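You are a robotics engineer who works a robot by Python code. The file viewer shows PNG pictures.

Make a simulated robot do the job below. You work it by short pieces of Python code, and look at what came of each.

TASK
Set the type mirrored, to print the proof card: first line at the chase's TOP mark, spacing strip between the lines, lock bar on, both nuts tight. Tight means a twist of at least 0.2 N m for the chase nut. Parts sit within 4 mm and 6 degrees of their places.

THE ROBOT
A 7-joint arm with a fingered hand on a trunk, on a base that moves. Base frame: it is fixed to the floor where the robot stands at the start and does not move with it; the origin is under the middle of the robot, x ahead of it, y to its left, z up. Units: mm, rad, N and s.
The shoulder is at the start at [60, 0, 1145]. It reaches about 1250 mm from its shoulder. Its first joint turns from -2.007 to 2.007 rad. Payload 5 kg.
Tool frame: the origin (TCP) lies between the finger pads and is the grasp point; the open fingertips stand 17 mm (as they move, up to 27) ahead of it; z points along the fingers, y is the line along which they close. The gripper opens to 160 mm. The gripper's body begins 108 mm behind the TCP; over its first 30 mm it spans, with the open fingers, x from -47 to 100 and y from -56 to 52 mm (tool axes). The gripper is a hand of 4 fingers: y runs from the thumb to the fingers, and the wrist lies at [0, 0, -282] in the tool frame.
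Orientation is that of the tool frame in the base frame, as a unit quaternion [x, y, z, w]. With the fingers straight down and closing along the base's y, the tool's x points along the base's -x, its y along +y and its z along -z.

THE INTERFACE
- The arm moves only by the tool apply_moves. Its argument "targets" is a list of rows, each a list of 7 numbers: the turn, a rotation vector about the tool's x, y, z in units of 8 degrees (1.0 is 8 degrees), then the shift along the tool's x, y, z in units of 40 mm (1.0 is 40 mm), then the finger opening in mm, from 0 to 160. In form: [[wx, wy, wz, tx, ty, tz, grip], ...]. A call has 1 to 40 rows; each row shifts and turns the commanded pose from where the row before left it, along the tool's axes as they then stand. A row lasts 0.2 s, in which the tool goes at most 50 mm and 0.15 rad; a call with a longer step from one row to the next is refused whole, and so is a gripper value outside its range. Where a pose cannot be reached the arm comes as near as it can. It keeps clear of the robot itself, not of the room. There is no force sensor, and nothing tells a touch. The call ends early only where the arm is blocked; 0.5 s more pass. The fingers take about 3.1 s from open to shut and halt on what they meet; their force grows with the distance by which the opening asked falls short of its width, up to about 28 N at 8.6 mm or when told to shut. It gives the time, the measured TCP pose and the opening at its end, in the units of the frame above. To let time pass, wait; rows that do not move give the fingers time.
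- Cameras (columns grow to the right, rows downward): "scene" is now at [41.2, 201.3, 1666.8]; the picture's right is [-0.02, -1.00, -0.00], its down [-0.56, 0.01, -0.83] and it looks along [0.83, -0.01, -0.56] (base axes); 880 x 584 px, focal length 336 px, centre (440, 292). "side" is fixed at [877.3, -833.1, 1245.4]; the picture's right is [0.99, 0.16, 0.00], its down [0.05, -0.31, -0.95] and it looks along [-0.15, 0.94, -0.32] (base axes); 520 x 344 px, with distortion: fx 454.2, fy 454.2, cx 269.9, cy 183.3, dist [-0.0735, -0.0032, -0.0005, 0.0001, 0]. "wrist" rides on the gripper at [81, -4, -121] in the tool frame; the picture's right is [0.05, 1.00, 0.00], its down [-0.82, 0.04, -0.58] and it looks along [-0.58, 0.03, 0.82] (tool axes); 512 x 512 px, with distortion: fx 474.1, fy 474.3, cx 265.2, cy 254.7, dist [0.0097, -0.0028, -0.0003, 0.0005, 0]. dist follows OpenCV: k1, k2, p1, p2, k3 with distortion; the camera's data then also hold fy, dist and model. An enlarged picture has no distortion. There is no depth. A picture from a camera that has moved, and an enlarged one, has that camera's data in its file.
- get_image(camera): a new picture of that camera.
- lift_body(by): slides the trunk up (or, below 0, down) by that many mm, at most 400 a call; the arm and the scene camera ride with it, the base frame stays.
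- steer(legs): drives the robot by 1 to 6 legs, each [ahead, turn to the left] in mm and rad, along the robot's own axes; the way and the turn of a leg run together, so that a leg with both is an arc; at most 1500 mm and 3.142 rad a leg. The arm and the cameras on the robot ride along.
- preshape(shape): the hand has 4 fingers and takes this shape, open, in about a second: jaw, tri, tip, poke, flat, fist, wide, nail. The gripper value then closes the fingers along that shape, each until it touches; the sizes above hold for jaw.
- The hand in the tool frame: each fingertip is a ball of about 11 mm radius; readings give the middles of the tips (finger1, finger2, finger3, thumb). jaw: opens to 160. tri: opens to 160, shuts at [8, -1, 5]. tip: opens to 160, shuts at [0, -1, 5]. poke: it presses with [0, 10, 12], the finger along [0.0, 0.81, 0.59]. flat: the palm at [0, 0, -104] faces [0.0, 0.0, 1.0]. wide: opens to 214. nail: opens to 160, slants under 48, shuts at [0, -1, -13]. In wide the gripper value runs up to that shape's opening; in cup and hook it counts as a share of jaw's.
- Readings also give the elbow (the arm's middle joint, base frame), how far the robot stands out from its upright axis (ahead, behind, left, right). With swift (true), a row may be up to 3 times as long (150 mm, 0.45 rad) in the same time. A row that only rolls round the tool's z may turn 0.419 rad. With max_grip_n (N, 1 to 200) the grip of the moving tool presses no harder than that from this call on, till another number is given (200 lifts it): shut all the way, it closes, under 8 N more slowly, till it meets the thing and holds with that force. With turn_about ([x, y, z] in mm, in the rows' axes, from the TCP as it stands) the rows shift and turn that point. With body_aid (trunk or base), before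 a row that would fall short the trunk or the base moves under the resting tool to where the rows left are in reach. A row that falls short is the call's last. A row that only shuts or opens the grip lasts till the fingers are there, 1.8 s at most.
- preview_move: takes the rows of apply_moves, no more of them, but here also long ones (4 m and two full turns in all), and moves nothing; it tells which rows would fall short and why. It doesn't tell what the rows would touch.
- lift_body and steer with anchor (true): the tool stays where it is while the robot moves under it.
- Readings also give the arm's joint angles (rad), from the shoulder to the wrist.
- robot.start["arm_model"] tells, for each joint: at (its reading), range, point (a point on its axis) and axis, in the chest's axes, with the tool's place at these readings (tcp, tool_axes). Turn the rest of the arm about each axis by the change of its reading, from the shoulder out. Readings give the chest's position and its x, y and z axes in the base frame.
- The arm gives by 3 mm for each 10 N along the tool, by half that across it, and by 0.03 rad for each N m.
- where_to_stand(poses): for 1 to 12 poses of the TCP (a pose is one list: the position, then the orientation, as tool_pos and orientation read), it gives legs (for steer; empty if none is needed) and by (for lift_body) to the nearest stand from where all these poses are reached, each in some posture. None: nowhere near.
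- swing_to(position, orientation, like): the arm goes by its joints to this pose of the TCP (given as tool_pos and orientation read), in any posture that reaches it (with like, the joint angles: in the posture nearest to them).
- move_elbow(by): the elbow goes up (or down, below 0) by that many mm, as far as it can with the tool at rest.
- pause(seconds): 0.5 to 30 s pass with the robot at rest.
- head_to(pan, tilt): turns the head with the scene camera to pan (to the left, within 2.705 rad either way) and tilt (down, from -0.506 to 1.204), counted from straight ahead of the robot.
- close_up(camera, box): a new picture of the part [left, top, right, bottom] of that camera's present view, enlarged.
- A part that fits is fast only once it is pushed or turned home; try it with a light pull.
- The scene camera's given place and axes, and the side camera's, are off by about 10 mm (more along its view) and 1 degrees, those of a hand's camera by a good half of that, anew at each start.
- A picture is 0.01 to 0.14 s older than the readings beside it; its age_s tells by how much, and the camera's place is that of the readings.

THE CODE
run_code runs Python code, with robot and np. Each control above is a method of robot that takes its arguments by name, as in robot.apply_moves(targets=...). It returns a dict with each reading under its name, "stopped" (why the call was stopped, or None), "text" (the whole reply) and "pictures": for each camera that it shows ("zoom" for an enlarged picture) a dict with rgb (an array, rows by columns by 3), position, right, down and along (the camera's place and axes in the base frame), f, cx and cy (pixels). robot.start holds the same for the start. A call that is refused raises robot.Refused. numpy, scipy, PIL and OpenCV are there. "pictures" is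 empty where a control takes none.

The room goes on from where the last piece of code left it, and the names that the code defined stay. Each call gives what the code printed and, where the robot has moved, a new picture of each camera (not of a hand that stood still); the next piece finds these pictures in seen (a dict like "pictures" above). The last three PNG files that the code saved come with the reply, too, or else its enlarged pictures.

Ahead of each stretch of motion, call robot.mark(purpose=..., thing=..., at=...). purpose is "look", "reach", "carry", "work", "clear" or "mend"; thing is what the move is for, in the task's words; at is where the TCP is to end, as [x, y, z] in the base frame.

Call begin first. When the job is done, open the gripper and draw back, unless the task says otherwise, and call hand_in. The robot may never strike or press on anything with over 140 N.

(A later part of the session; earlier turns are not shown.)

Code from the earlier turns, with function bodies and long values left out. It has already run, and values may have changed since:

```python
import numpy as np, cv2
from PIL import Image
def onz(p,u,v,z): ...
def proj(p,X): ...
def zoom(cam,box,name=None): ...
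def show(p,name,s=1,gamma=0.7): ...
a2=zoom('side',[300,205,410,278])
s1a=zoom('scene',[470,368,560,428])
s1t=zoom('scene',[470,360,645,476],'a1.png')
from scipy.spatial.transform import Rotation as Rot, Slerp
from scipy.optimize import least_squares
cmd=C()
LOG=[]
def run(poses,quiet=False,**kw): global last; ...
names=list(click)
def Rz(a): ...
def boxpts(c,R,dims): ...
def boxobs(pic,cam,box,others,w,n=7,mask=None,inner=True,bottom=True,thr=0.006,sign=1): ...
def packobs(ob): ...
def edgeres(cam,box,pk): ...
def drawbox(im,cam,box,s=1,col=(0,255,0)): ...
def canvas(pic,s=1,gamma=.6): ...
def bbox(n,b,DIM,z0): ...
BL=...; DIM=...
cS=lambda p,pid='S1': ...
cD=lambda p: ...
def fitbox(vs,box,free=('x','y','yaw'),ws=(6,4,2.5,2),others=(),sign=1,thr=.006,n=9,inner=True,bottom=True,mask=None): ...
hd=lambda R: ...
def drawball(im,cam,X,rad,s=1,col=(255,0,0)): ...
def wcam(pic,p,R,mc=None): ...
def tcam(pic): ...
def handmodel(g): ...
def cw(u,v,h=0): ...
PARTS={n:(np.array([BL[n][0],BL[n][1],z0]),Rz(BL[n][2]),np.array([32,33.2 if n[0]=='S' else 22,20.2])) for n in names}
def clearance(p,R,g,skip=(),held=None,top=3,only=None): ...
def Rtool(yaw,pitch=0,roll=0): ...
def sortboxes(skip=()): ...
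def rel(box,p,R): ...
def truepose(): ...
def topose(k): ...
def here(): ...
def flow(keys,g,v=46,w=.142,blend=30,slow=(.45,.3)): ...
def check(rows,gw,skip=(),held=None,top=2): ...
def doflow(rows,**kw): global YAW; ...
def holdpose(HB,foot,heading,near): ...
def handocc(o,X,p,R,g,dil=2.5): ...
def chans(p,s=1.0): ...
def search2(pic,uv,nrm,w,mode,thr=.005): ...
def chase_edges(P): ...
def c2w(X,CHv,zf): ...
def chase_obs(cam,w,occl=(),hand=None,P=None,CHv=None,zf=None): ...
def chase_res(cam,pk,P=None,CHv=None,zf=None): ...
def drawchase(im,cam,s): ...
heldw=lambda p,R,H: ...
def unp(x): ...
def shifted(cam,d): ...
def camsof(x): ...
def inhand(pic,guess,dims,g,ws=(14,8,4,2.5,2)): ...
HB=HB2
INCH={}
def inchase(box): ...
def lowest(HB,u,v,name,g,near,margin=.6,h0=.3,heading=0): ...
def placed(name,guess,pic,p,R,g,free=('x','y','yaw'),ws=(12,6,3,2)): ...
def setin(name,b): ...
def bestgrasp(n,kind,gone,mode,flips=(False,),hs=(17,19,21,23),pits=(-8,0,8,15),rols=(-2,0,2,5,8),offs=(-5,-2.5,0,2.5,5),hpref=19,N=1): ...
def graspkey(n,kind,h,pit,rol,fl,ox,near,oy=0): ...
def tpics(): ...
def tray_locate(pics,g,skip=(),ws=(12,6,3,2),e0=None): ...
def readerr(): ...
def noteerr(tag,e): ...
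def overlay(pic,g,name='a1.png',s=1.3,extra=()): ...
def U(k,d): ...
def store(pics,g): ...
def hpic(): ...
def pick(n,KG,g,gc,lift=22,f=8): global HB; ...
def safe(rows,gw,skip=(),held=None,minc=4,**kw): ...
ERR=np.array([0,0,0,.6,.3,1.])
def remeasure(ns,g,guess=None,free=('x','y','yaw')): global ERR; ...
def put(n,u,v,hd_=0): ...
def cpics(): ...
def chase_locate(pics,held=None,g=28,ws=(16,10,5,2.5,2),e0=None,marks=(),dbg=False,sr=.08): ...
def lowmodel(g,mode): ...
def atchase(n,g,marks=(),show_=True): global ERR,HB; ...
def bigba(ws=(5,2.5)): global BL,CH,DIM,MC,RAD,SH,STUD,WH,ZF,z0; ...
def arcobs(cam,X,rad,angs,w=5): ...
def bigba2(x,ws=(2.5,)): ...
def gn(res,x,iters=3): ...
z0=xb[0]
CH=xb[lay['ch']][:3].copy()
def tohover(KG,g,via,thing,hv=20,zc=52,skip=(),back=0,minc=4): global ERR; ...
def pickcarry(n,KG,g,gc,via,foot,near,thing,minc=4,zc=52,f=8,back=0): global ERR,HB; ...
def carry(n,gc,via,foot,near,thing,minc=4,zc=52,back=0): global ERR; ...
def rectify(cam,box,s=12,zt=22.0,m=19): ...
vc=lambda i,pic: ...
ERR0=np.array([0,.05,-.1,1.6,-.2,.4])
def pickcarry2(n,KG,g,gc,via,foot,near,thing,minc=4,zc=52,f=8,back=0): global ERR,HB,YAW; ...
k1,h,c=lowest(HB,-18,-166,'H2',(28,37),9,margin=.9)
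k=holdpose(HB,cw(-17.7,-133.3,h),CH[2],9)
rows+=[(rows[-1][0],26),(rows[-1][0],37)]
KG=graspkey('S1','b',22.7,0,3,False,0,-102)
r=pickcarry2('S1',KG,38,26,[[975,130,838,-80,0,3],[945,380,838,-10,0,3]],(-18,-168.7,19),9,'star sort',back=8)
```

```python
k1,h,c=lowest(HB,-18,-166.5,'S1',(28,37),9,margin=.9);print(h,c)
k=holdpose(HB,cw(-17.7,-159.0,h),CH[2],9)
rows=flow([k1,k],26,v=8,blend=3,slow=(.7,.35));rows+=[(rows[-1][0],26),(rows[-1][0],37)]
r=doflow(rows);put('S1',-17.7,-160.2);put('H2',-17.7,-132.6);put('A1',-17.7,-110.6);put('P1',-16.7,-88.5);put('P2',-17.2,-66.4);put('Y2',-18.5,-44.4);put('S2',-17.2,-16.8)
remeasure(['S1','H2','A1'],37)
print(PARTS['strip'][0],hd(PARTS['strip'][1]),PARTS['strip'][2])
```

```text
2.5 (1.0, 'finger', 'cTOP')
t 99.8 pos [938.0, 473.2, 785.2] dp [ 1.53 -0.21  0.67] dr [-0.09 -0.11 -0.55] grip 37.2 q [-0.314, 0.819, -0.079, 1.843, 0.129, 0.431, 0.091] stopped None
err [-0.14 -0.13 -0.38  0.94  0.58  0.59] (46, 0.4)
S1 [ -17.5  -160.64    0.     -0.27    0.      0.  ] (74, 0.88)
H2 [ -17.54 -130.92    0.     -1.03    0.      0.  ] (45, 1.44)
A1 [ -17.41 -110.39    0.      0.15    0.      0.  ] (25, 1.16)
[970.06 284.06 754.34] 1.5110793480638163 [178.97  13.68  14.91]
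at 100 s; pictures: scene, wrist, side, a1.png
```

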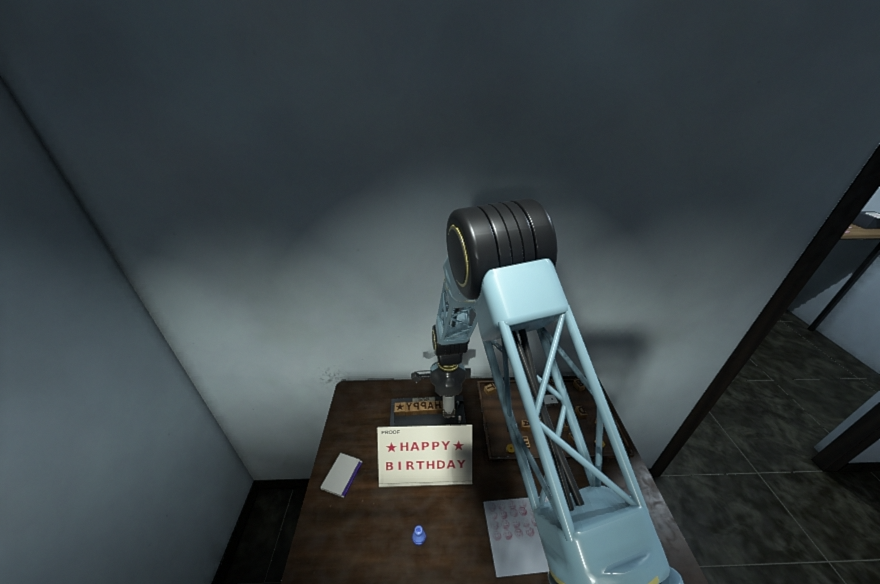

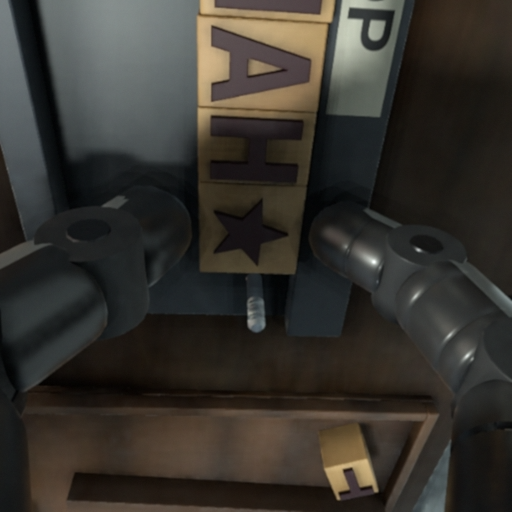

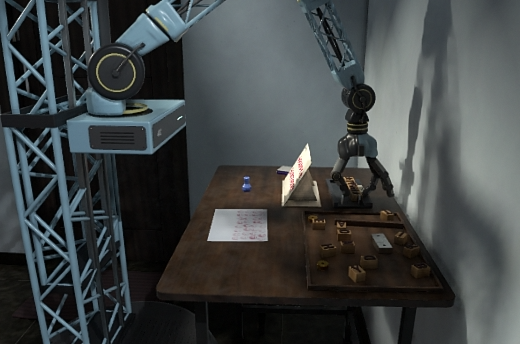

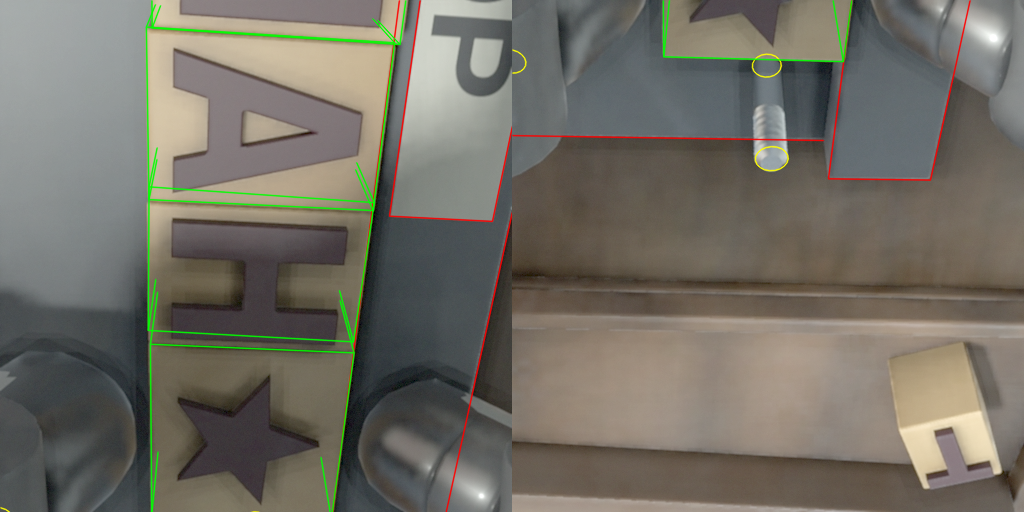

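```python
put('H2',-17.6,-132.8);put('A1',-17.5,-110.7)
KG=graspkey('strip','a',17.8,0,1.5,True,0,91)
print(KG,clearance(*topose(KG),21,skip=['strip','table'],only=lowmodel(21,'both'),top=3))
r=tohover(KG,21,[[945,380,838,25,0,1]],'spacing strip',hv=26)
p,R=truepose();sp=[zoom('wrist',b) for b in ([126,0,386,260],[126,252,386,512])];cs=[]
for pic in sp: chans(pic);cs.append(wcam(pic,p,R))
b,q=fitbox(cs+[cS(s1t),cS(s1a),cD(a2)],PARTS['strip'],free=('x','y','yaw','L','W','H'),ws=(8,4,2.5),others=[bbox(n,BL[n],DIM,z0) for n in names],n=15,thr=.003,sign=0)
print(b[0],hd(b[1]),b[2],q)
ims=[]
for cam in cs: im=canvas(cam,1.2,.5);drawbox(im,cam,b,1.2);ims.append(im)
Image.fromarray(np.hstack(ims)).save('a1.png')
```

```text
[970.06 283.93 777.13  91.51   0.     1.5 ] [(3.1, 'thumb', 'tray'), (5.0, 'spare', 'rim2'), (6.5, 'thumb', 'table')]
clear [(2.7, 'thumb', 'S1', 1), (5.9, 'splay', 'WALL', 2), (9.3, 'thumb', 'H2', 1), (10.2, 'finger', 'cTOP', 1)] 14 every row is in reach
t 103.2 pos [970.3, 285.0, 804.5] dp [1.84 0.87 1.77] dr [ 0.22 -0.19 -0.24] grip 22.8 q [0.269, 0.812, 0.283, 1.838, -0.347, 0.534, -1.253] stopped None
[ 0.1  -0.08 -0.12  1.14  0.67  1.39] (34, 0.21) [ 0.22 -0.19 -0.24  1.84  0.87  1.77]
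[969.84 284.07 754.34] 1.7123918980898656 [179.23  13.86  15.13] (271, 0.33)
at 103 s; pictures: scene, wrist, side, a1.png
```

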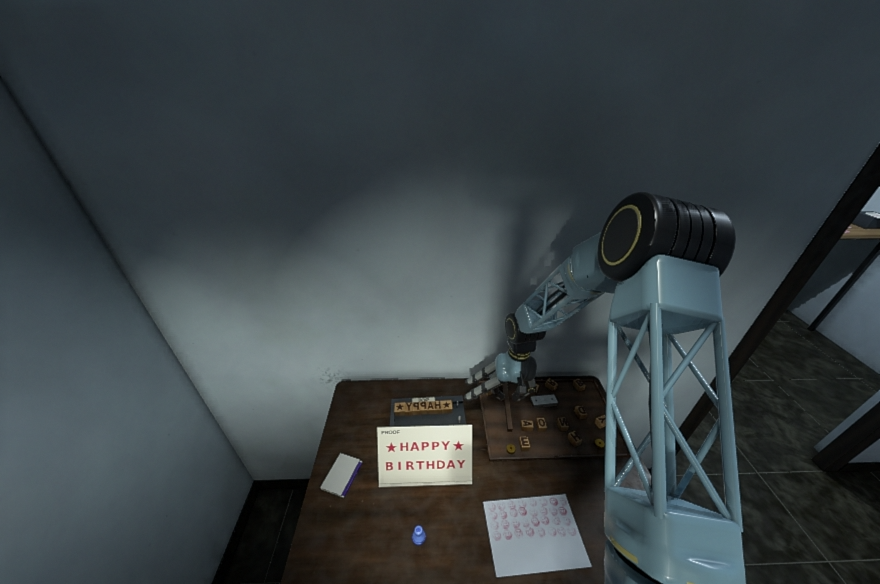

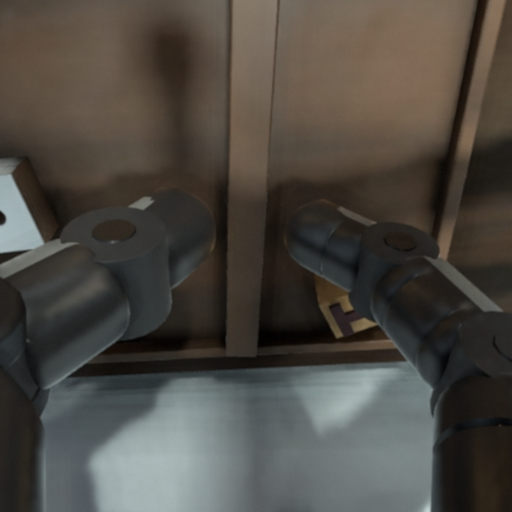

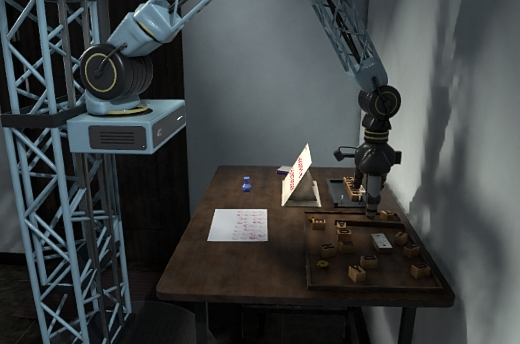

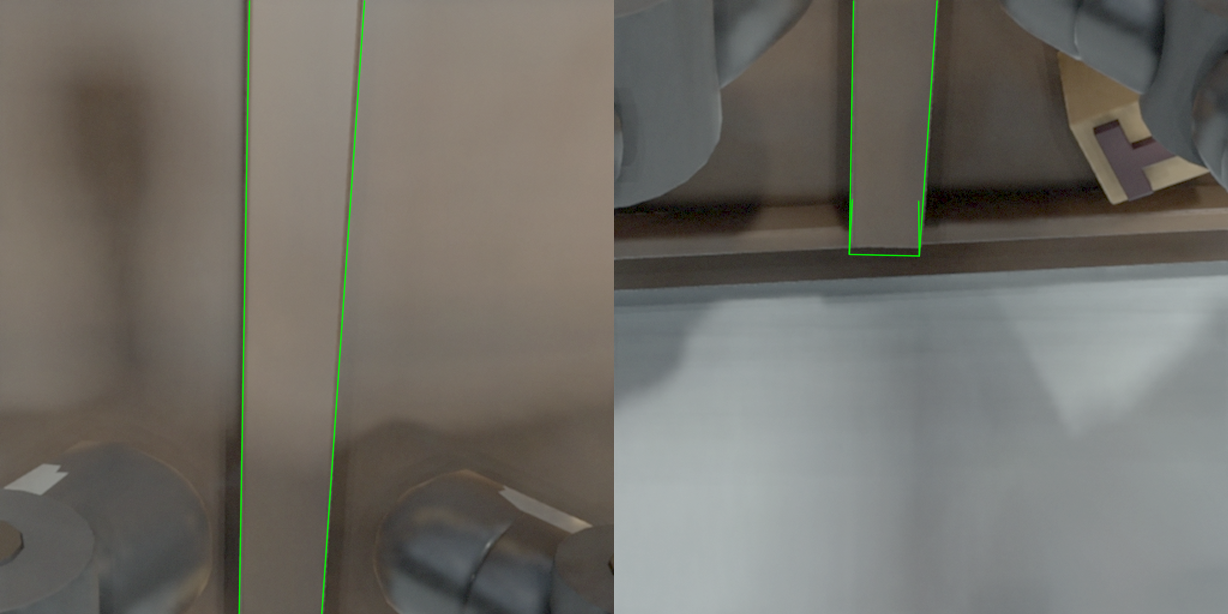

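```python
def edge1(cam,X0,X1,w=8,mode=0):
    ss=np.linspace(.2,.8,7);X=X0+ss[:,None]*(X1-X0);uv=proj(cam,X);e=uv[-1]-uv[0];nr=np.array([-e[1],e[0]])/np.linalg.norm(e)
    q,ok,bb=search2(cam,uv,np.tile(nr,(7,1)),w,mode,thr=.002);return np.array([onz(cam,*u,X0[2]) for u in q[ok]])
c,Rs,d=b;V=boxpts(c,Rs,[177,13.9,15]);ax=Rs[:,0]
print('far',(edge1(cs[1],V[4],V[7])-c)@ax)
sn=zoom('scene',[490,412,550,452]);cn=cS(sn);chans(sn);cn['_c']=sn['_c']
print('near top',(edge1(cn,V[5],V[6])-c)@ax,'near foot',(edge1(cn,V[1],V[2])-c)@ax)
for n in('E','A2'): bb,q=fitbox([cn],sortboxes()[n],n=9,thr=.003);print(n,bb[0]-PARTS[n][0],hd(bb[1])-hd(PARTS[n][1]),q)
im=canvas(cn,1,.5);drawbox(im,cn,(c,Rs,[177,13.9,15]),1);Image.fromarray(im).save('a1.png')
```

```text
far [87.6  87.6  87.57 87.52 87.51 87.53 87.63]
near top [-89.5  -89.46 -89.45 -89.45 -89.45 -89.33 -89.39] near foot [-89.46 -89.42 -89.6  -89.61 -89.54 -89.46 -89.49]
E [-0.04  0.03  0.  ] 0.02942781938230965 (75, 0.46)
A2 [ 0.11 -0.02  0.  ] 0.3523692615296312 (75, 0.42)
at 103 s; pictures: a1.png
```

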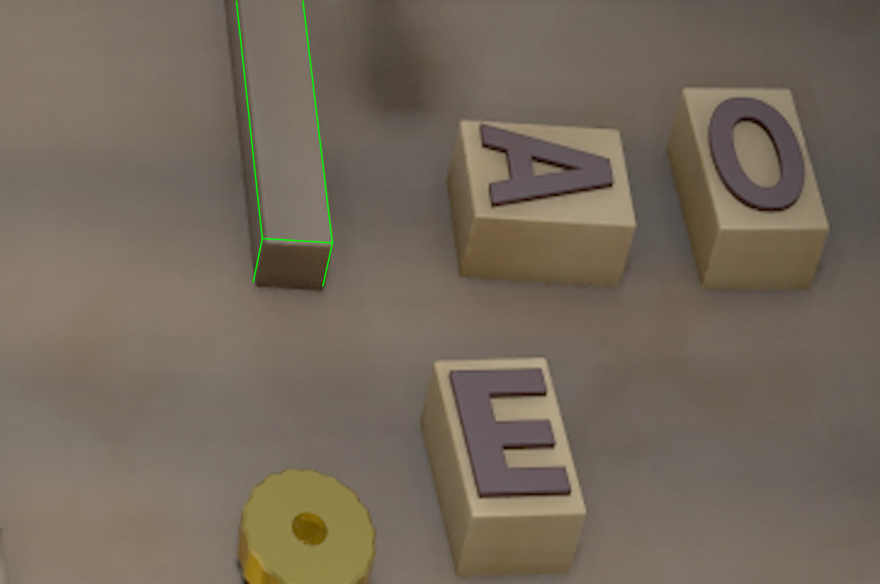

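```python
PARTS['strip']=(c-ax*.95,Rz(hd(Rs)+90),np.array([13.9,177.,15.]))
KG=graspkey('strip','b',18.3,0,-1,False,0,91);print(KG,clearance(*topose(KG),21,skip=['strip','table'],only=lowmodel(21,'both'),top=3))
HBs=(*rel(PARTS['strip'],*topose(KG)),PARTS['strip'][2])
for u in (-58,-61,-63,-64,-65,-66,-68):
    k,h,c_=lowest(HBs,u,-90,'strip',(11,18),9,margin=.6);print(u,round(h,1),c_,clearance(*topose(k),18,skip=['strip'],top=3))
```

```text
[968.89 284.13 777.64  91.71   0.    -1.  ] [(2.5, 'spare', 'rim2'), (4.7, 'thumb', 'tray'), (8.1, 'thumb', 'table')]
-58 13.7 (0.7, 'finger', 'P1') [(0.7, 'finger', 'P1'), (4.0, 'finger', 'A1'), (6.1, 'finger', 'P2')]
-61 11.3 (0.6, 'finger', 'P1') [(0.6, 'finger', 'P1'), (3.7, 'finger', 'A1'), (4.1, 'thumb', 'cNEAR')]
-63 9.3 (0.6, 'finger', 'P1') [(0.6, 'finger', 'P1'), (2.1, 'thumb', 'cNEAR'), (3.7, 'finger', 'A1')]
-64 8.1 (0.6, 'finger', 'P1') [(0.6, 'finger', 'P1'), (0.9, 'thumb', 'cNEAR'), (3.6, 'finger', 'A1')]
-65 7.9 (0.7, 'thumb', 'cNEAR') [(0.7, 'thumb', 'cNEAR'), (1.1, 'finger', 'P1'), (4.1, 'finger', 'A1')]
-66 7.9 (0.7, 'thumb', 'cNEAR') [(0.7, 'thumb', 'cNEAR'), (1.8, 'finger', 'P1'), (4.4, 'spare', 'cTOP')]
-68 7.9 (0.7, 'thumb', 'cNEAR') [(1.0, 'thumb', 'cNEAR'), (3.3, 'finger', 'P1'), (3.6, 'spare', 'cTOP')]
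at 103 s; pictures: none, as the robot has not moved
```

```python
r=pickcarry2('strip',KG,21,6,[[945,400,832,40,0,-1]],(-65.5,-91,36),9,'spacing strip',f=10,zc=55)
def striphand(HB,g,ws=(14,8,4,2.5)):
    pics=[zoom('wrist',b) for b in ([126,0,386,260],[126,252,386,512])];cs=[]
    for pic in pics: chans(pic);cs.append(tcam(pic))
    c,R,d=HB;top=c+R@[0,0,d[2]];x=np.zeros(6)
    def mkb(x):
        Rn=Rot.from_rotvec(np.radians(x[:3])).as_matrix()@R;return (top+x[3:]-Rn@[0,0,d[2]],Rn,d)
    mk=lambda X,uv:~handocc(cs[0]['position'],X,np.zeros(3),np.eye(3),g,dil=1.5)
    for w in ws:
        PK=[(cam,packobs(ob)) for cam in cs for ob in [boxobs(cam,cam,mkb(x),[],w,n=25,mask=mk,thr=.003,sign=3,inner=False)] if len(ob)>2]
        s=least_squares(lambda x:np.concatenate([edgeres(cam,mkb(x),pk) for cam,pk in PK]+[x*[.5,.3,.1,.5,.2,.7]]),x,loss='soft_l1',f_scale=.7);x=s.x
    ims=[]
    for cam in cs: im=canvas(cam,1,.5);drawbox(im,cam,mkb(x),1);ims.append(im)
    Image.fromarray(np.hstack(ims)).save('a1.png');return mkb(x),x,(len(s.fun),round(float(np.median(np.abs(s.fun))),2))
HBn,x_,q=striphand(HB,r['grip_width']);print(x_,q)
sd=zoom('side',[305,150,392,208]);show(sd,'a2.png',1.5,.5)
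```

```text
clear [(2.2, 'held', 'rim1', 1), (10.3, 'spare', 'rim2', 1), (13.2, 'held', 'table', 1), (14.0, 'held', 'stud2', 14)] 14 every row is in reach
t 109.2 pos [879.0, 534.4, 815.1] dp [0.77 0.96 0.64] dr [ 0.08  0.03 -0.27] grip 5.2 q [-0.449, 0.759, -0.096, 1.876, 0.147, 0.527, 0.202] stopped None
[ -0.04  10.12   1.3   -0.47  -0.51 -17.12] (28, 0.3)
at 109 s; pictures: scene, wrist, side, a1.png, a2.png
```

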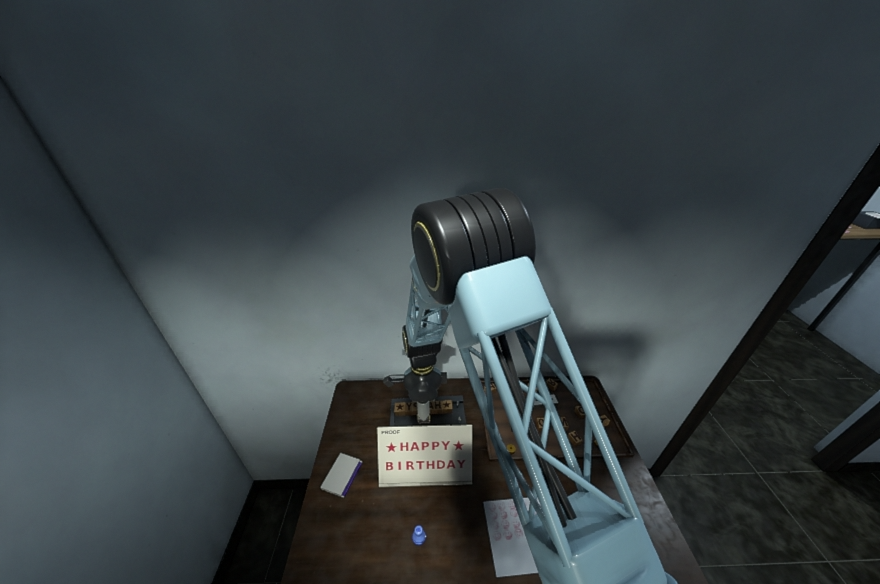

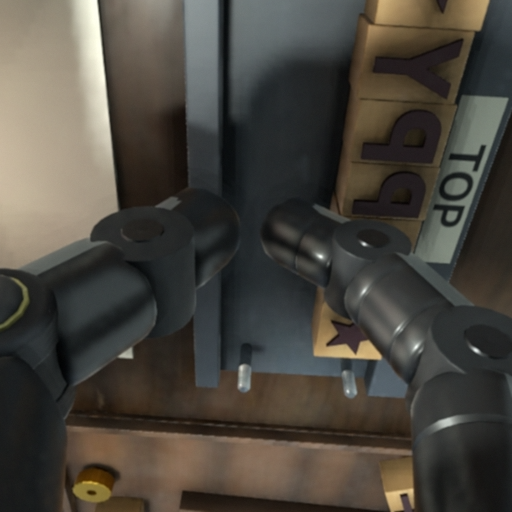

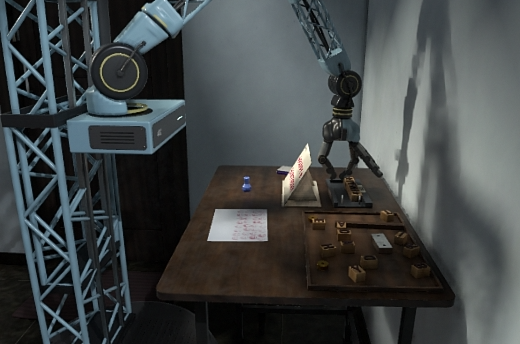

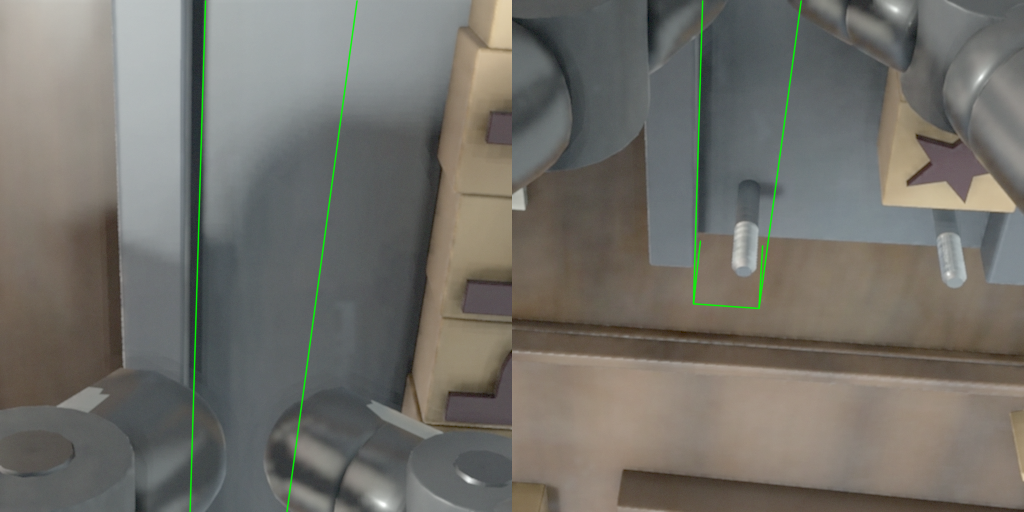

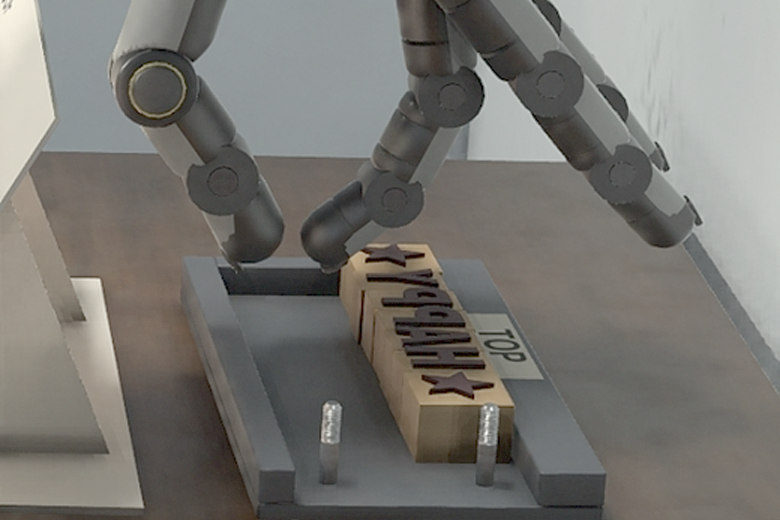

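```python
L_=LOG[-2];print(L_['r']['tool_pos'],L_['p'],L_['r']['grip_width'],L_['r']['fingertips'],L_['r']['time_s'],LOG[-3]['r']['time_s'])
st1=zoom('scene',[470,368,580,458]);st2=zoom('side',[300,200,420,270]);vs=[cS(st1),cD(st2)]
for p_,c_ in zip((st1,st2),vs): chans(p_);c_['_c']=p_['_c']
b,q=fitbox(vs,PARTS['strip'],ws=(10,5,2.5),others=[PARTS[n] for n in names],n=15,thr=.003,sign=0);print(b[0]-PARTS['strip'][0],hd(b[1]),q)
im=canvas(vs[1],1.6,.5);drawbox(im,vs[1],b,1.6);Image.fromarray(im).save('a1.png')
```

```text
[969.6, 283.3, 777.3] [967.75 283.46 776.24] 11.7 [[30.8, 104.8, 0.6], [-0.2, 13.7, 4.6], [-30.2, 105.5, 1.0], [-0.1, -16.6, 5.0]] 105.9 103.2
[1.89 0.69 0.  ] 92.19320197769677 (124, 0.82)
at 109 s; pictures: a1.png
```

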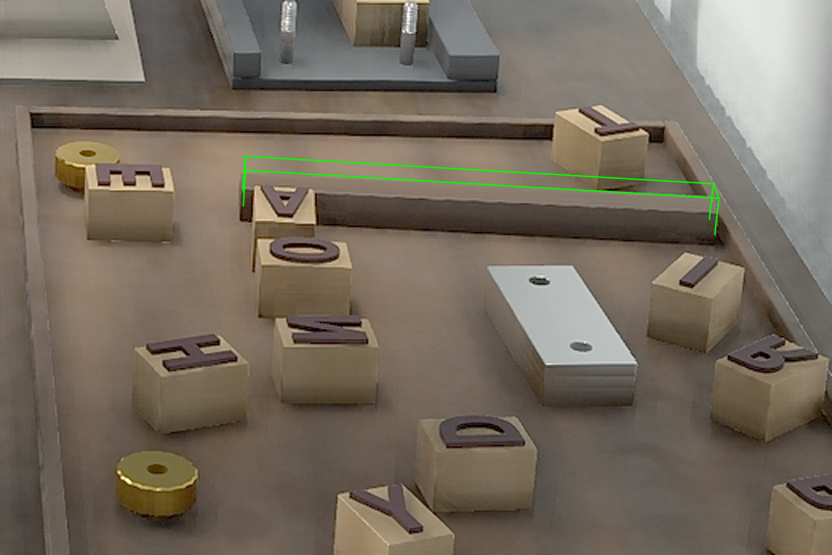

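```python
st3=zoom('side',[312,205,422,245]);c3_=cD(st3);chans(st3);c3_['_c']=st3['_c']
show(st3,'a1.png',2,.5);show(st1,'a2.png',1,.5)
```

```text
at 109 s; pictures: a1.png, a2.png
```

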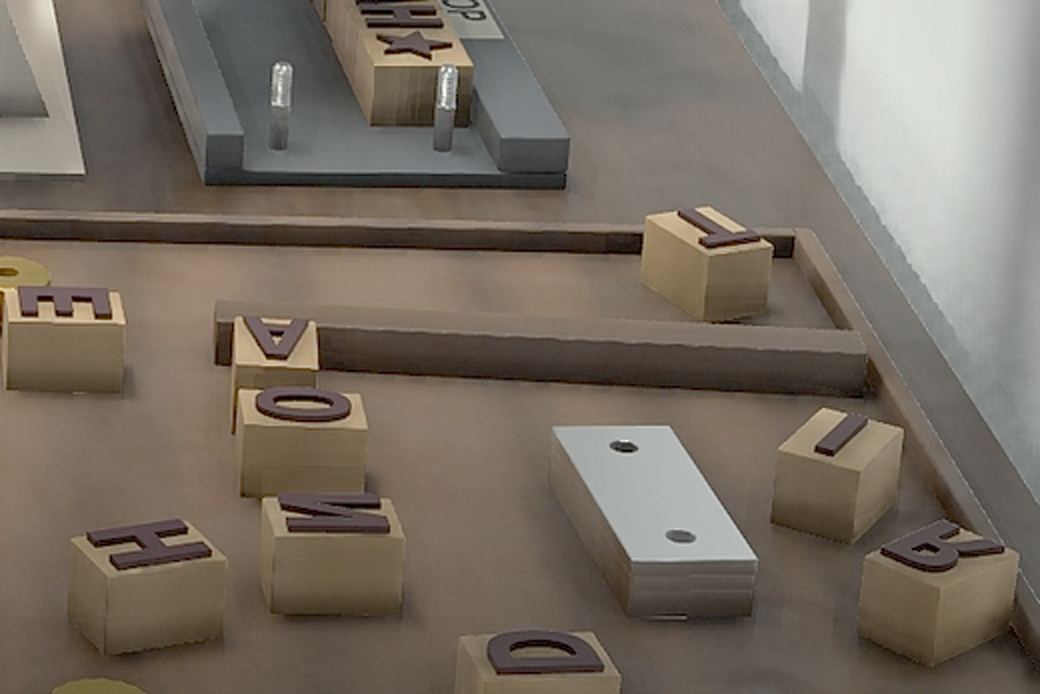

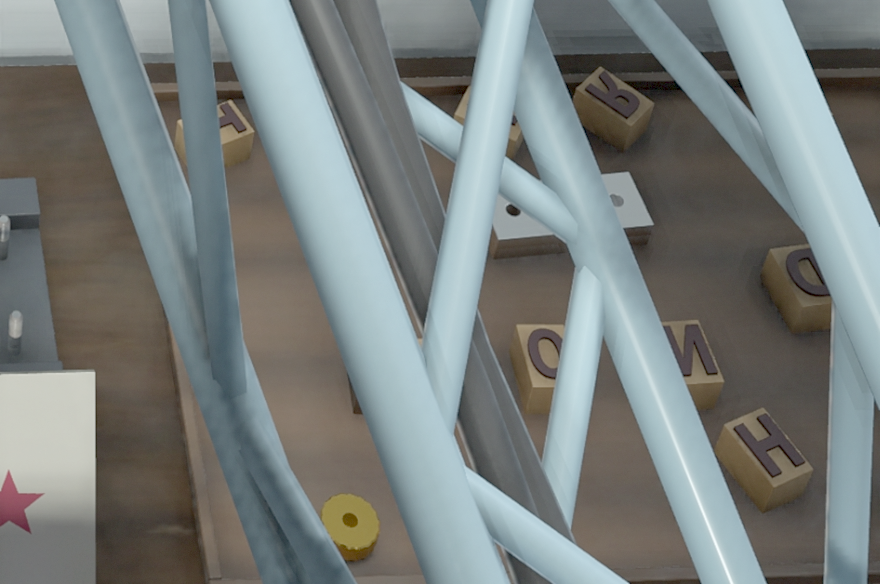

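```python
A_=onz(c3_,217/2,365/2,z0);B_=onz(c3_,864/2,396/2,z0);d_=(B_-A_);print(A_,B_,np.linalg.norm(d_));hh=np.degrees(np.arctan2(d_[1],d_[0]))
g0=((A_+B_)/2+Rz(hh)[:,1]*7,Rz(hh+90),np.array([14,177,14.5]))
b,q=fitbox([c3_],g0,free=('x','y','yaw','L','H'),ws=(4,2.5,2),others=[PARTS[n] for n in names],n=25,thr=.002,sign=0);print(b[0],hd(b[1]),b[2],q)
c0_=cD(a2);chans(a2);c0_['_c']=a2['_c']
b0,q=fitbox([c0_],PARTS['strip'],free=('x','y','yaw','L','H'),ws=(4,2.5,2),others=[bbox(n,BL[n],DIM,z0) for n in names],n=25,thr=.002,sign=0);print('before',b0[0],hd(b0[1]),b0[2],q)
for n in('A2','T','E'): bb,q=fitbox([c3_],sortboxes()[n],n=9,thr=.003,others=[PARTS[m] for m in names if m!=n]);print(n,bb[0]-PARTS[n][0],hd(bb[1])-hd(PARTS[n][1]),q)
im=canvas(c3_,2,.5);drawbox(im,c3_,b,2);Image.fromarray(im[250:450,150:950]).save('a1.png')
```

```text
[882.3  259.93 754.34] [1058.69  272.43  754.34] 176.83133249504684
[969.63 272.55 754.34] 93.79341010212372 [ 15.69 177.    13.44] (120, 0.22)
before [968.97 283.61 754.34] 91.73429311940666 [ 14.14 177.    15.41] (125, 0.12)
A2 [0.05 0.32 0.  ] 0.6389098539599445 (29, 0.14)
T [-0.02 -0.1   0.  ] -1.0291915901852775 (72, 0.23)
E [-0.16  0.42  0.  ] 1.5594284919148693 (33, 0.17)
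at 109 s; pictures: a1.png
```

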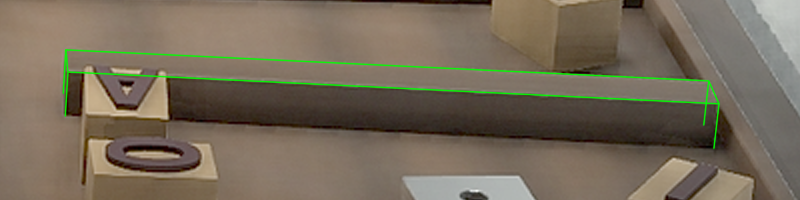

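```python
PARTS['strip']=(b[0],b[1],np.array([15.,177.,13.9]))
def thumbkey(box,s,z,g,roll=0,along=0):
    """tool key with the thumb's centre s in front of the box's middle (toward its -x) and z over its foot"""
    c,Rb,d=box;yaw=hd(Rb);R=Rtool(yaw,0,roll);X=c+Rb@[-s,along,z]
    return np.r_[X-R@[0,-13-g/2,4],yaw,0,roll]
K0=thumbkey(PARTS['strip'],7.5+15,16.5,44,2)
print(clearance(*topose(K0),44,skip=['table'],only=lowmodel(44,'mid'),top=4))
ERR=ERR0.copy();h=here();robot.mark(purpose='mend',thing='spacing strip',at=[float(v) for v in K0[:3]])
r=safe(flow([U(h,22),[935,400,836,25,0,1],U(K0,55),U(K0,20)],44),44)
tp=tpics();e,q=tray_locate(tp,44,e0=(readerr()+ERR0)/2);print(e,q,readerr());ERR=e
def stripfit(g,free=('x','y','yaw'),ws=(12,6,3,2),extra=True):
    p,R=truepose();sp=[zoom('wrist',b) for b in ([116,0,376,260],[116,252,376,512])];cs=[]
    for pic in sp: chans(pic);cs.append(wcam(pic,p,R))
    b,q=fitbox(cs,PARTS['strip'],free=free,ws=ws,others=[PARTS[n] for n in names],n=21,thr=.002,sign=0,bottom=False,inner=False,mask=lambda X,uv:~handocc(cs[0]['position'],X,p,R,g))
    ims=[]
    for cam in cs: im=canvas(cam,1,.5);drawbox(im,cam,b,1);ims.append(im)
    Image.fromarray(np.hstack(ims)).save('a1.png');print(b[0],hd(b[1]),b[2],q);return b,cs
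b,cs=stripfit(44,free=('x','y','yaw','L'))
```

```text
[(1.4, 'thumb', 'tray'), (2.2, 'thumb', 'strip'), (4.8, 'thumb', 'table'), (20.7, 'splay', 'cTOP')]
clear [(10.1, 'thumb', 'cardprop', 1), (12.8, 'thumb', 'card', 1), (14.1, 'thumb', 'strip', 15), (15.8, 'splay', 'WALL', 5)] 15 every row is in reach
t 112.7 pos [967.6, 285.6, 797.0] dp [0.38 0.54 1.34] dr [-0.05 -0.02  0.  ] grip 42.8 q [0.283, 0.827, 0.302, 1.836, -0.372, 0.531, -1.279] stopped None
[-0.05 -0.12  0.13  1.11  1.53 -0.56] (62, 0.36) [-0.05 -0.02  0.    0.38  0.54  1.34]
[973.75 249.78 754.34] 98.3913086690388 [-15.91 177.    13.9 ] (37, 0.22)
at 113 s; pictures: scene, wrist, side, a1.png
```

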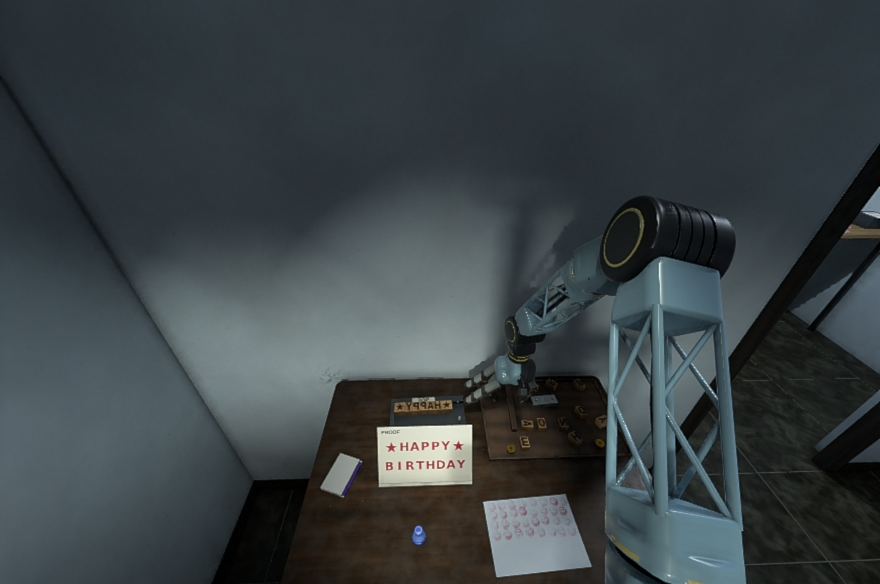

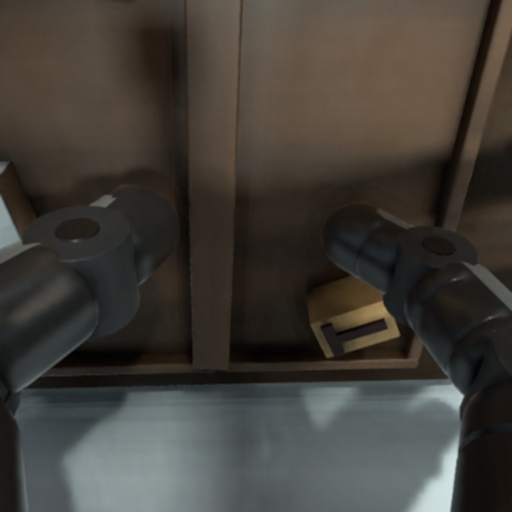

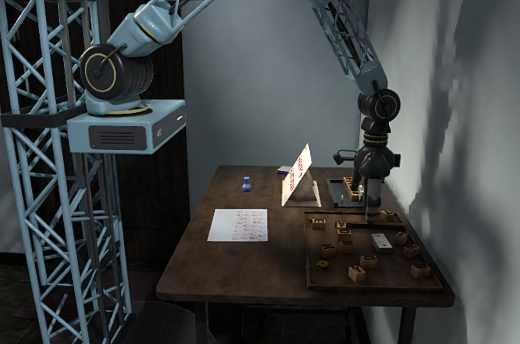

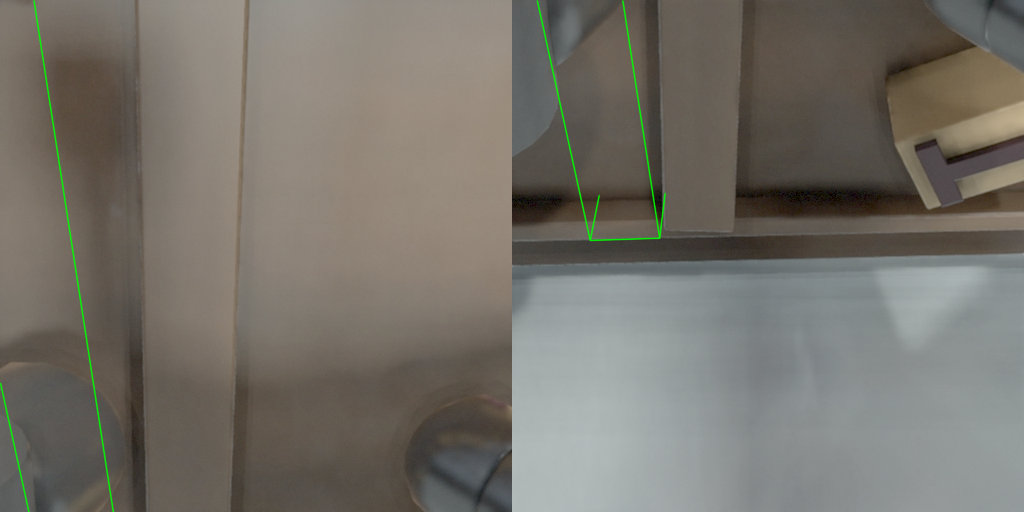

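```python
ERR[5]=0.;p,R=truepose();cs=[wcam(c_,p,R) for c_ in cs];zt=z0+13.9
Lp=np.array([onz(cs[0],136,0,zt),onz(cs[0],146,500,zt),onz(cs[1],150,228,zt)]);Rp=np.array([onz(cs[0],247,0,zt),onz(cs[0],233,500,zt),onz(cs[1],223,232,zt)])
c,Rb,d=PARTS['strip'];print((Lp-c)@Rb,(Rp-c)@Rb)
sn=zoom('scene',[470,372,570,448]);cn=cS(sn);chans(sn);cn['_c']=sn['_c']
im=canvas(cn,1,.5);drawbox(im,cn,PARTS['strip'],1)
for X,rad in zip(p+np.array(last['fingertips'])@R.T,(11,11,11,13)): drawball(im,cn,X,rad,1)
Image.fromarray(im).save('a1.png')
sd=zoom('side',[330,195,417,253]);cd=cD(sd);im=canvas(cd,1.6,.5);drawbox(im,cd,PARTS['strip'],1.6)
for X,rad in zip(p+np.array(last['fingertips'])@R.T,(11,11,11,13)): drawball(im,cd,X,rad,1.6)
Image.fromarray(im).save('a2.png')
```

```text
[[ -6.2   60.02  13.9 ]
 [ -6.85 -24.52  13.9 ]
 [ -7.43 -87.31  13.9 ]] [[  8.99  60.99  13.9 ]
 [  9.61 -23.77  13.9 ]
 [  9.25 -88.14  13.9 ]]
at 113 s; pictures: a1.png, a2.png
```

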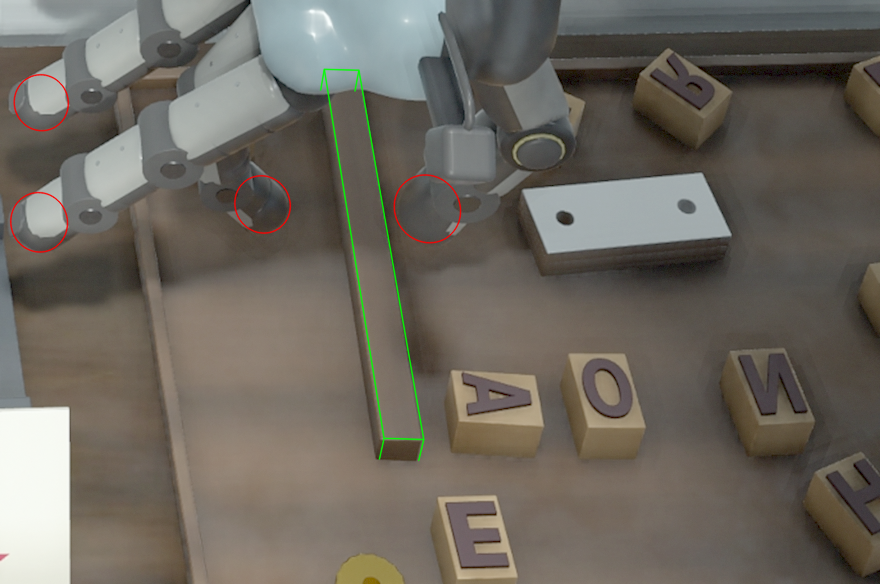

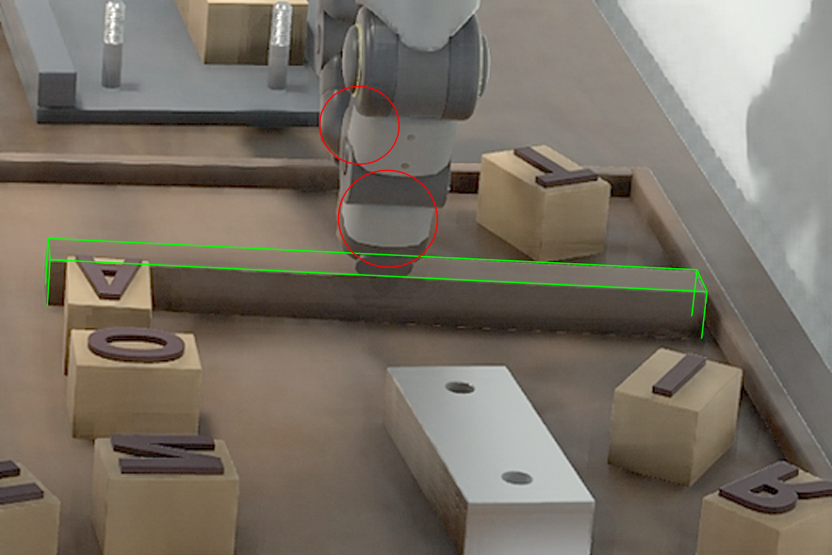

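```python
ERR[3:]=[.8,.4,0];s0=1.5;SB=PARTS['strip']
wp=[(22.5,28),(22.5,20),(22,16.5),(18,16.5),(s0+12.5,16.5),(s0+12.5,16.5),(s0+13.5,22),(s0+12,27),(s0+6,28),(s0+5.1,25.5),(s0+5.1,23.4),(s0+5.1,23.4),(s0+8.7,22.9),(s0+11.7,21.8),(s0+14.3,20.3),(s0+17.2,19),(s0+20.7,17.6),(s0+26,17.3),(s0+30,17.3)]
rows=[(thumbkey(SB,s,z,44,2),44) for s,z in wp]
print(check(rows,44,skip=['strip']))
r=doflow(rows);print(r['fingertips'])
sd=zoom('side',[312,205,422,245]);c3_=cD(sd);chans(sd);c3_['_c']=sd['_c'];show(sd,'a2.png',1.6,.5)
sn=zoom('scene',[470,372,570,448]);cn=cS(sn);chans(sn);cn['_c']=sn['_c'];im=canvas(cn,1,.5);drawbox(im,cn,SB,1);Image.fromarray(im).save('a1.png')
```

```text
([(2.5, 'spare', 'rim2', 19), (4.8, 'thumb', 'table', 3), (17.0, 'splay', 'stud1', 11), (17.5, 'splay', 'cTOP', 5), (18.3, 'spare', 'T', 19), (18.9, 'finger', 'rim2', 11)], 19)
t 116.7 pos [969.6, 274.3, 777.9] dp [ 0.99 -1.18  1.04] dr [-0.1  -0.29 -0.23] grip 43.7 q [0.29, 0.857, 0.29, 1.827, -0.382, 0.51, -1.279] stopped None
[[29.4, 125.2, -15.1], [0.3, 32.1, 5.6], [-30.0, 121.7, -13.4], [0.2, -34.5, 4.5]]
at 117 s; pictures: scene, wrist, side, a2.png, a1.png
```

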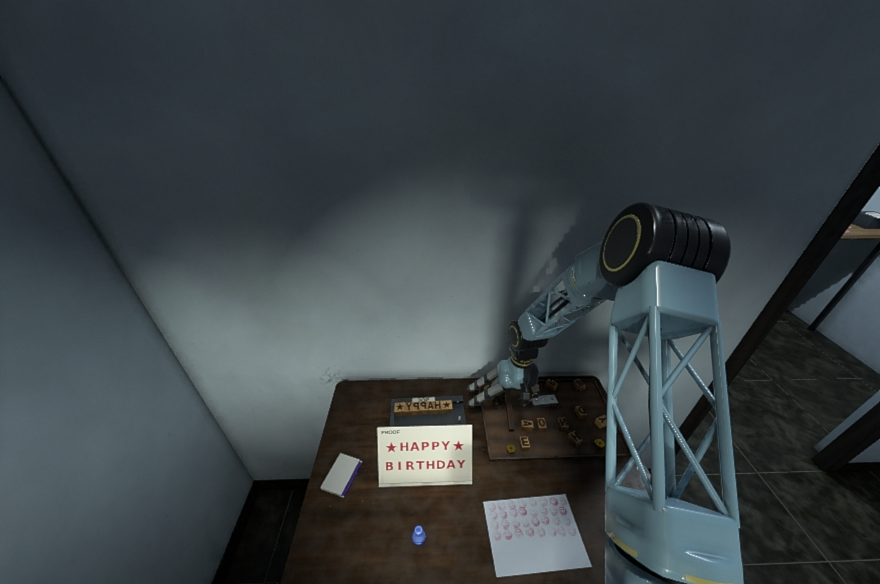

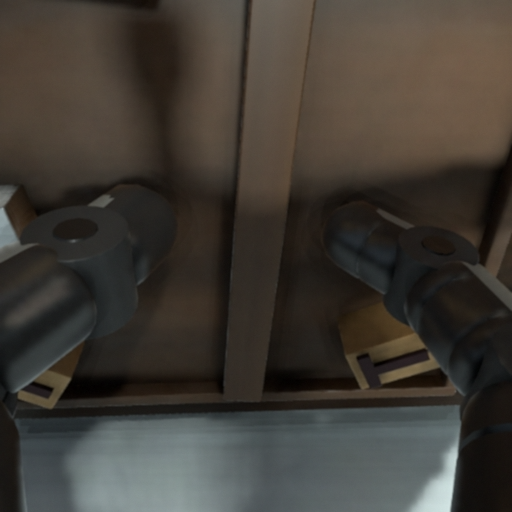

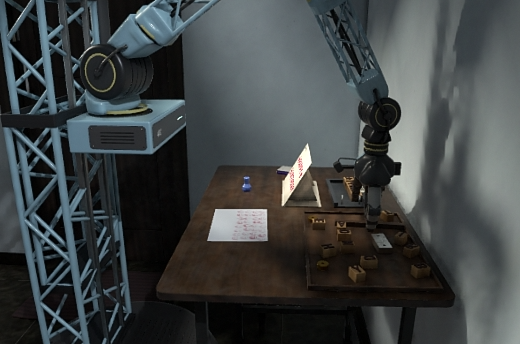

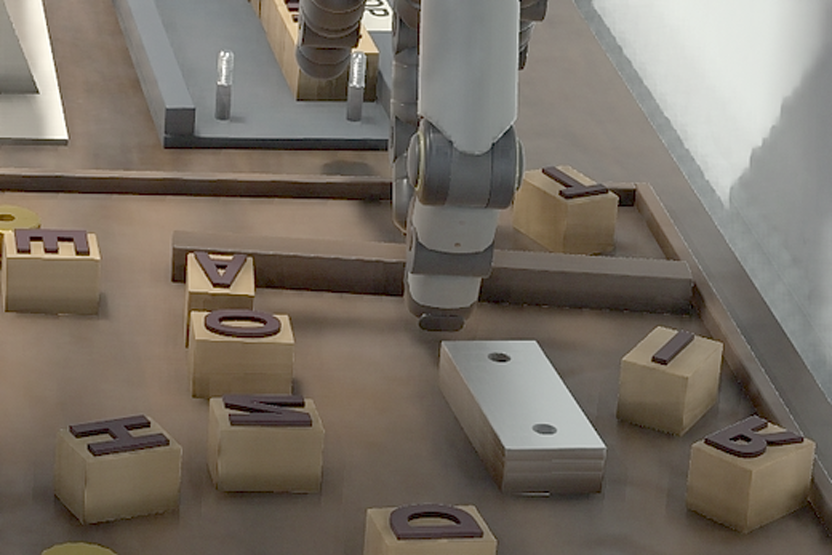

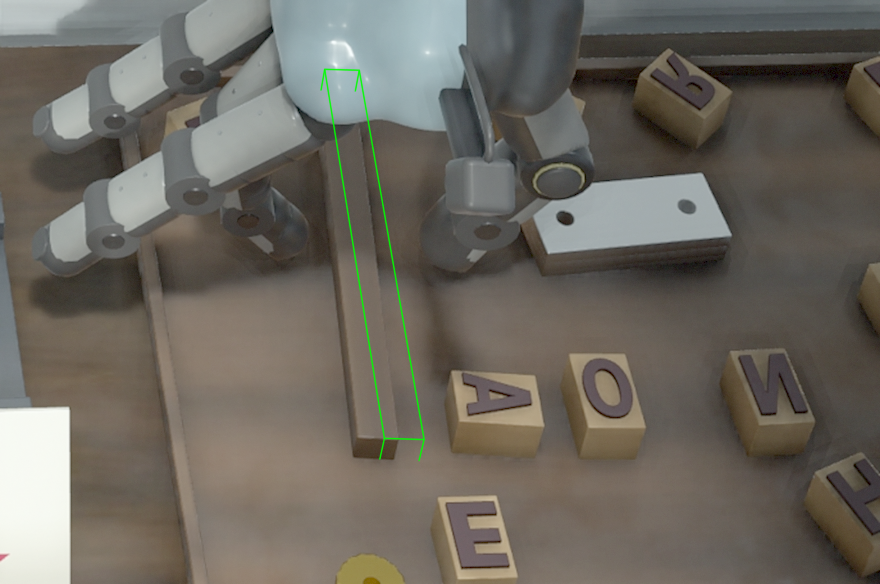

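```python
def stripstatic(c3_,cn,near_uv,far_uv):
    A_=onz(c3_,*near_uv,z0);B_=onz(c3_,*far_uv,z0);d_=B_-A_;hh=np.degrees(np.arctan2(d_[1],d_[0]))
    g0=((A_+B_)/2+Rz(hh)[:,1]*7.3,Rz(hh+90),np.array([14.5,177,14.5]));p,R=truepose();H=handmodel(cmd.g);S=np.concatenate([np.array(v,float) for v in H.values()]);S=S[S[:,3]>1]
    def mk_for(cam):
        def mk(X,uv):
            o=cam['position'];Cn=p+S[:,:3]@R.T-o;D=X-o;L=np.linalg.norm(D,axis=1);D=D/L[:,None];t=D@Cn.T;d2=(Cn**2).sum(1)[None]-t*t
            return ~((d2<(S[:,3]+3)[None]**2)&(t<L[:,None]+8)).any(1)
        return mk
    b,q=fitbox([c3_],g0,free=('x','y','yaw','L','H'),ws=(4,2.5,2),others=[PARTS[n] for n in names],n=31,thr=.002,sign=0,mask=mk_for(c3_));print('side',b[0],hd(b[1]),b[2],q)
    b2,q=fitbox([cn],b,free=('x','y','yaw','L'),ws=(5,3,2),others=[PARTS[n] for n in names],n=31,thr=.002,sign=0,mask=mk_for(cn));print('scene',b2[0],hd(b2[1]),b2[2],q)
    return b,b2
b,b2=stripstatic(c3_,cn,(172/1.6,282/1.6),(689/1.6,313/1.6))
e,q=tray_locate(tpics(),44,e0=readerr());print(e,q)
```

```text
side [969.55 278.02 754.34] 92.0997219051435 [ 15.48 177.    13.67] (133, 0.25)
scene [969.14 279.02 754.34] 91.48828595205165 [ 15.61 177.    13.67] (151, 0.29)
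[-0.16 -0.3  -0.15  0.9   0.39  1.63] (40, 0.33)
at 117 s; pictures: 294_zoom.png, 295_zoom.png
```

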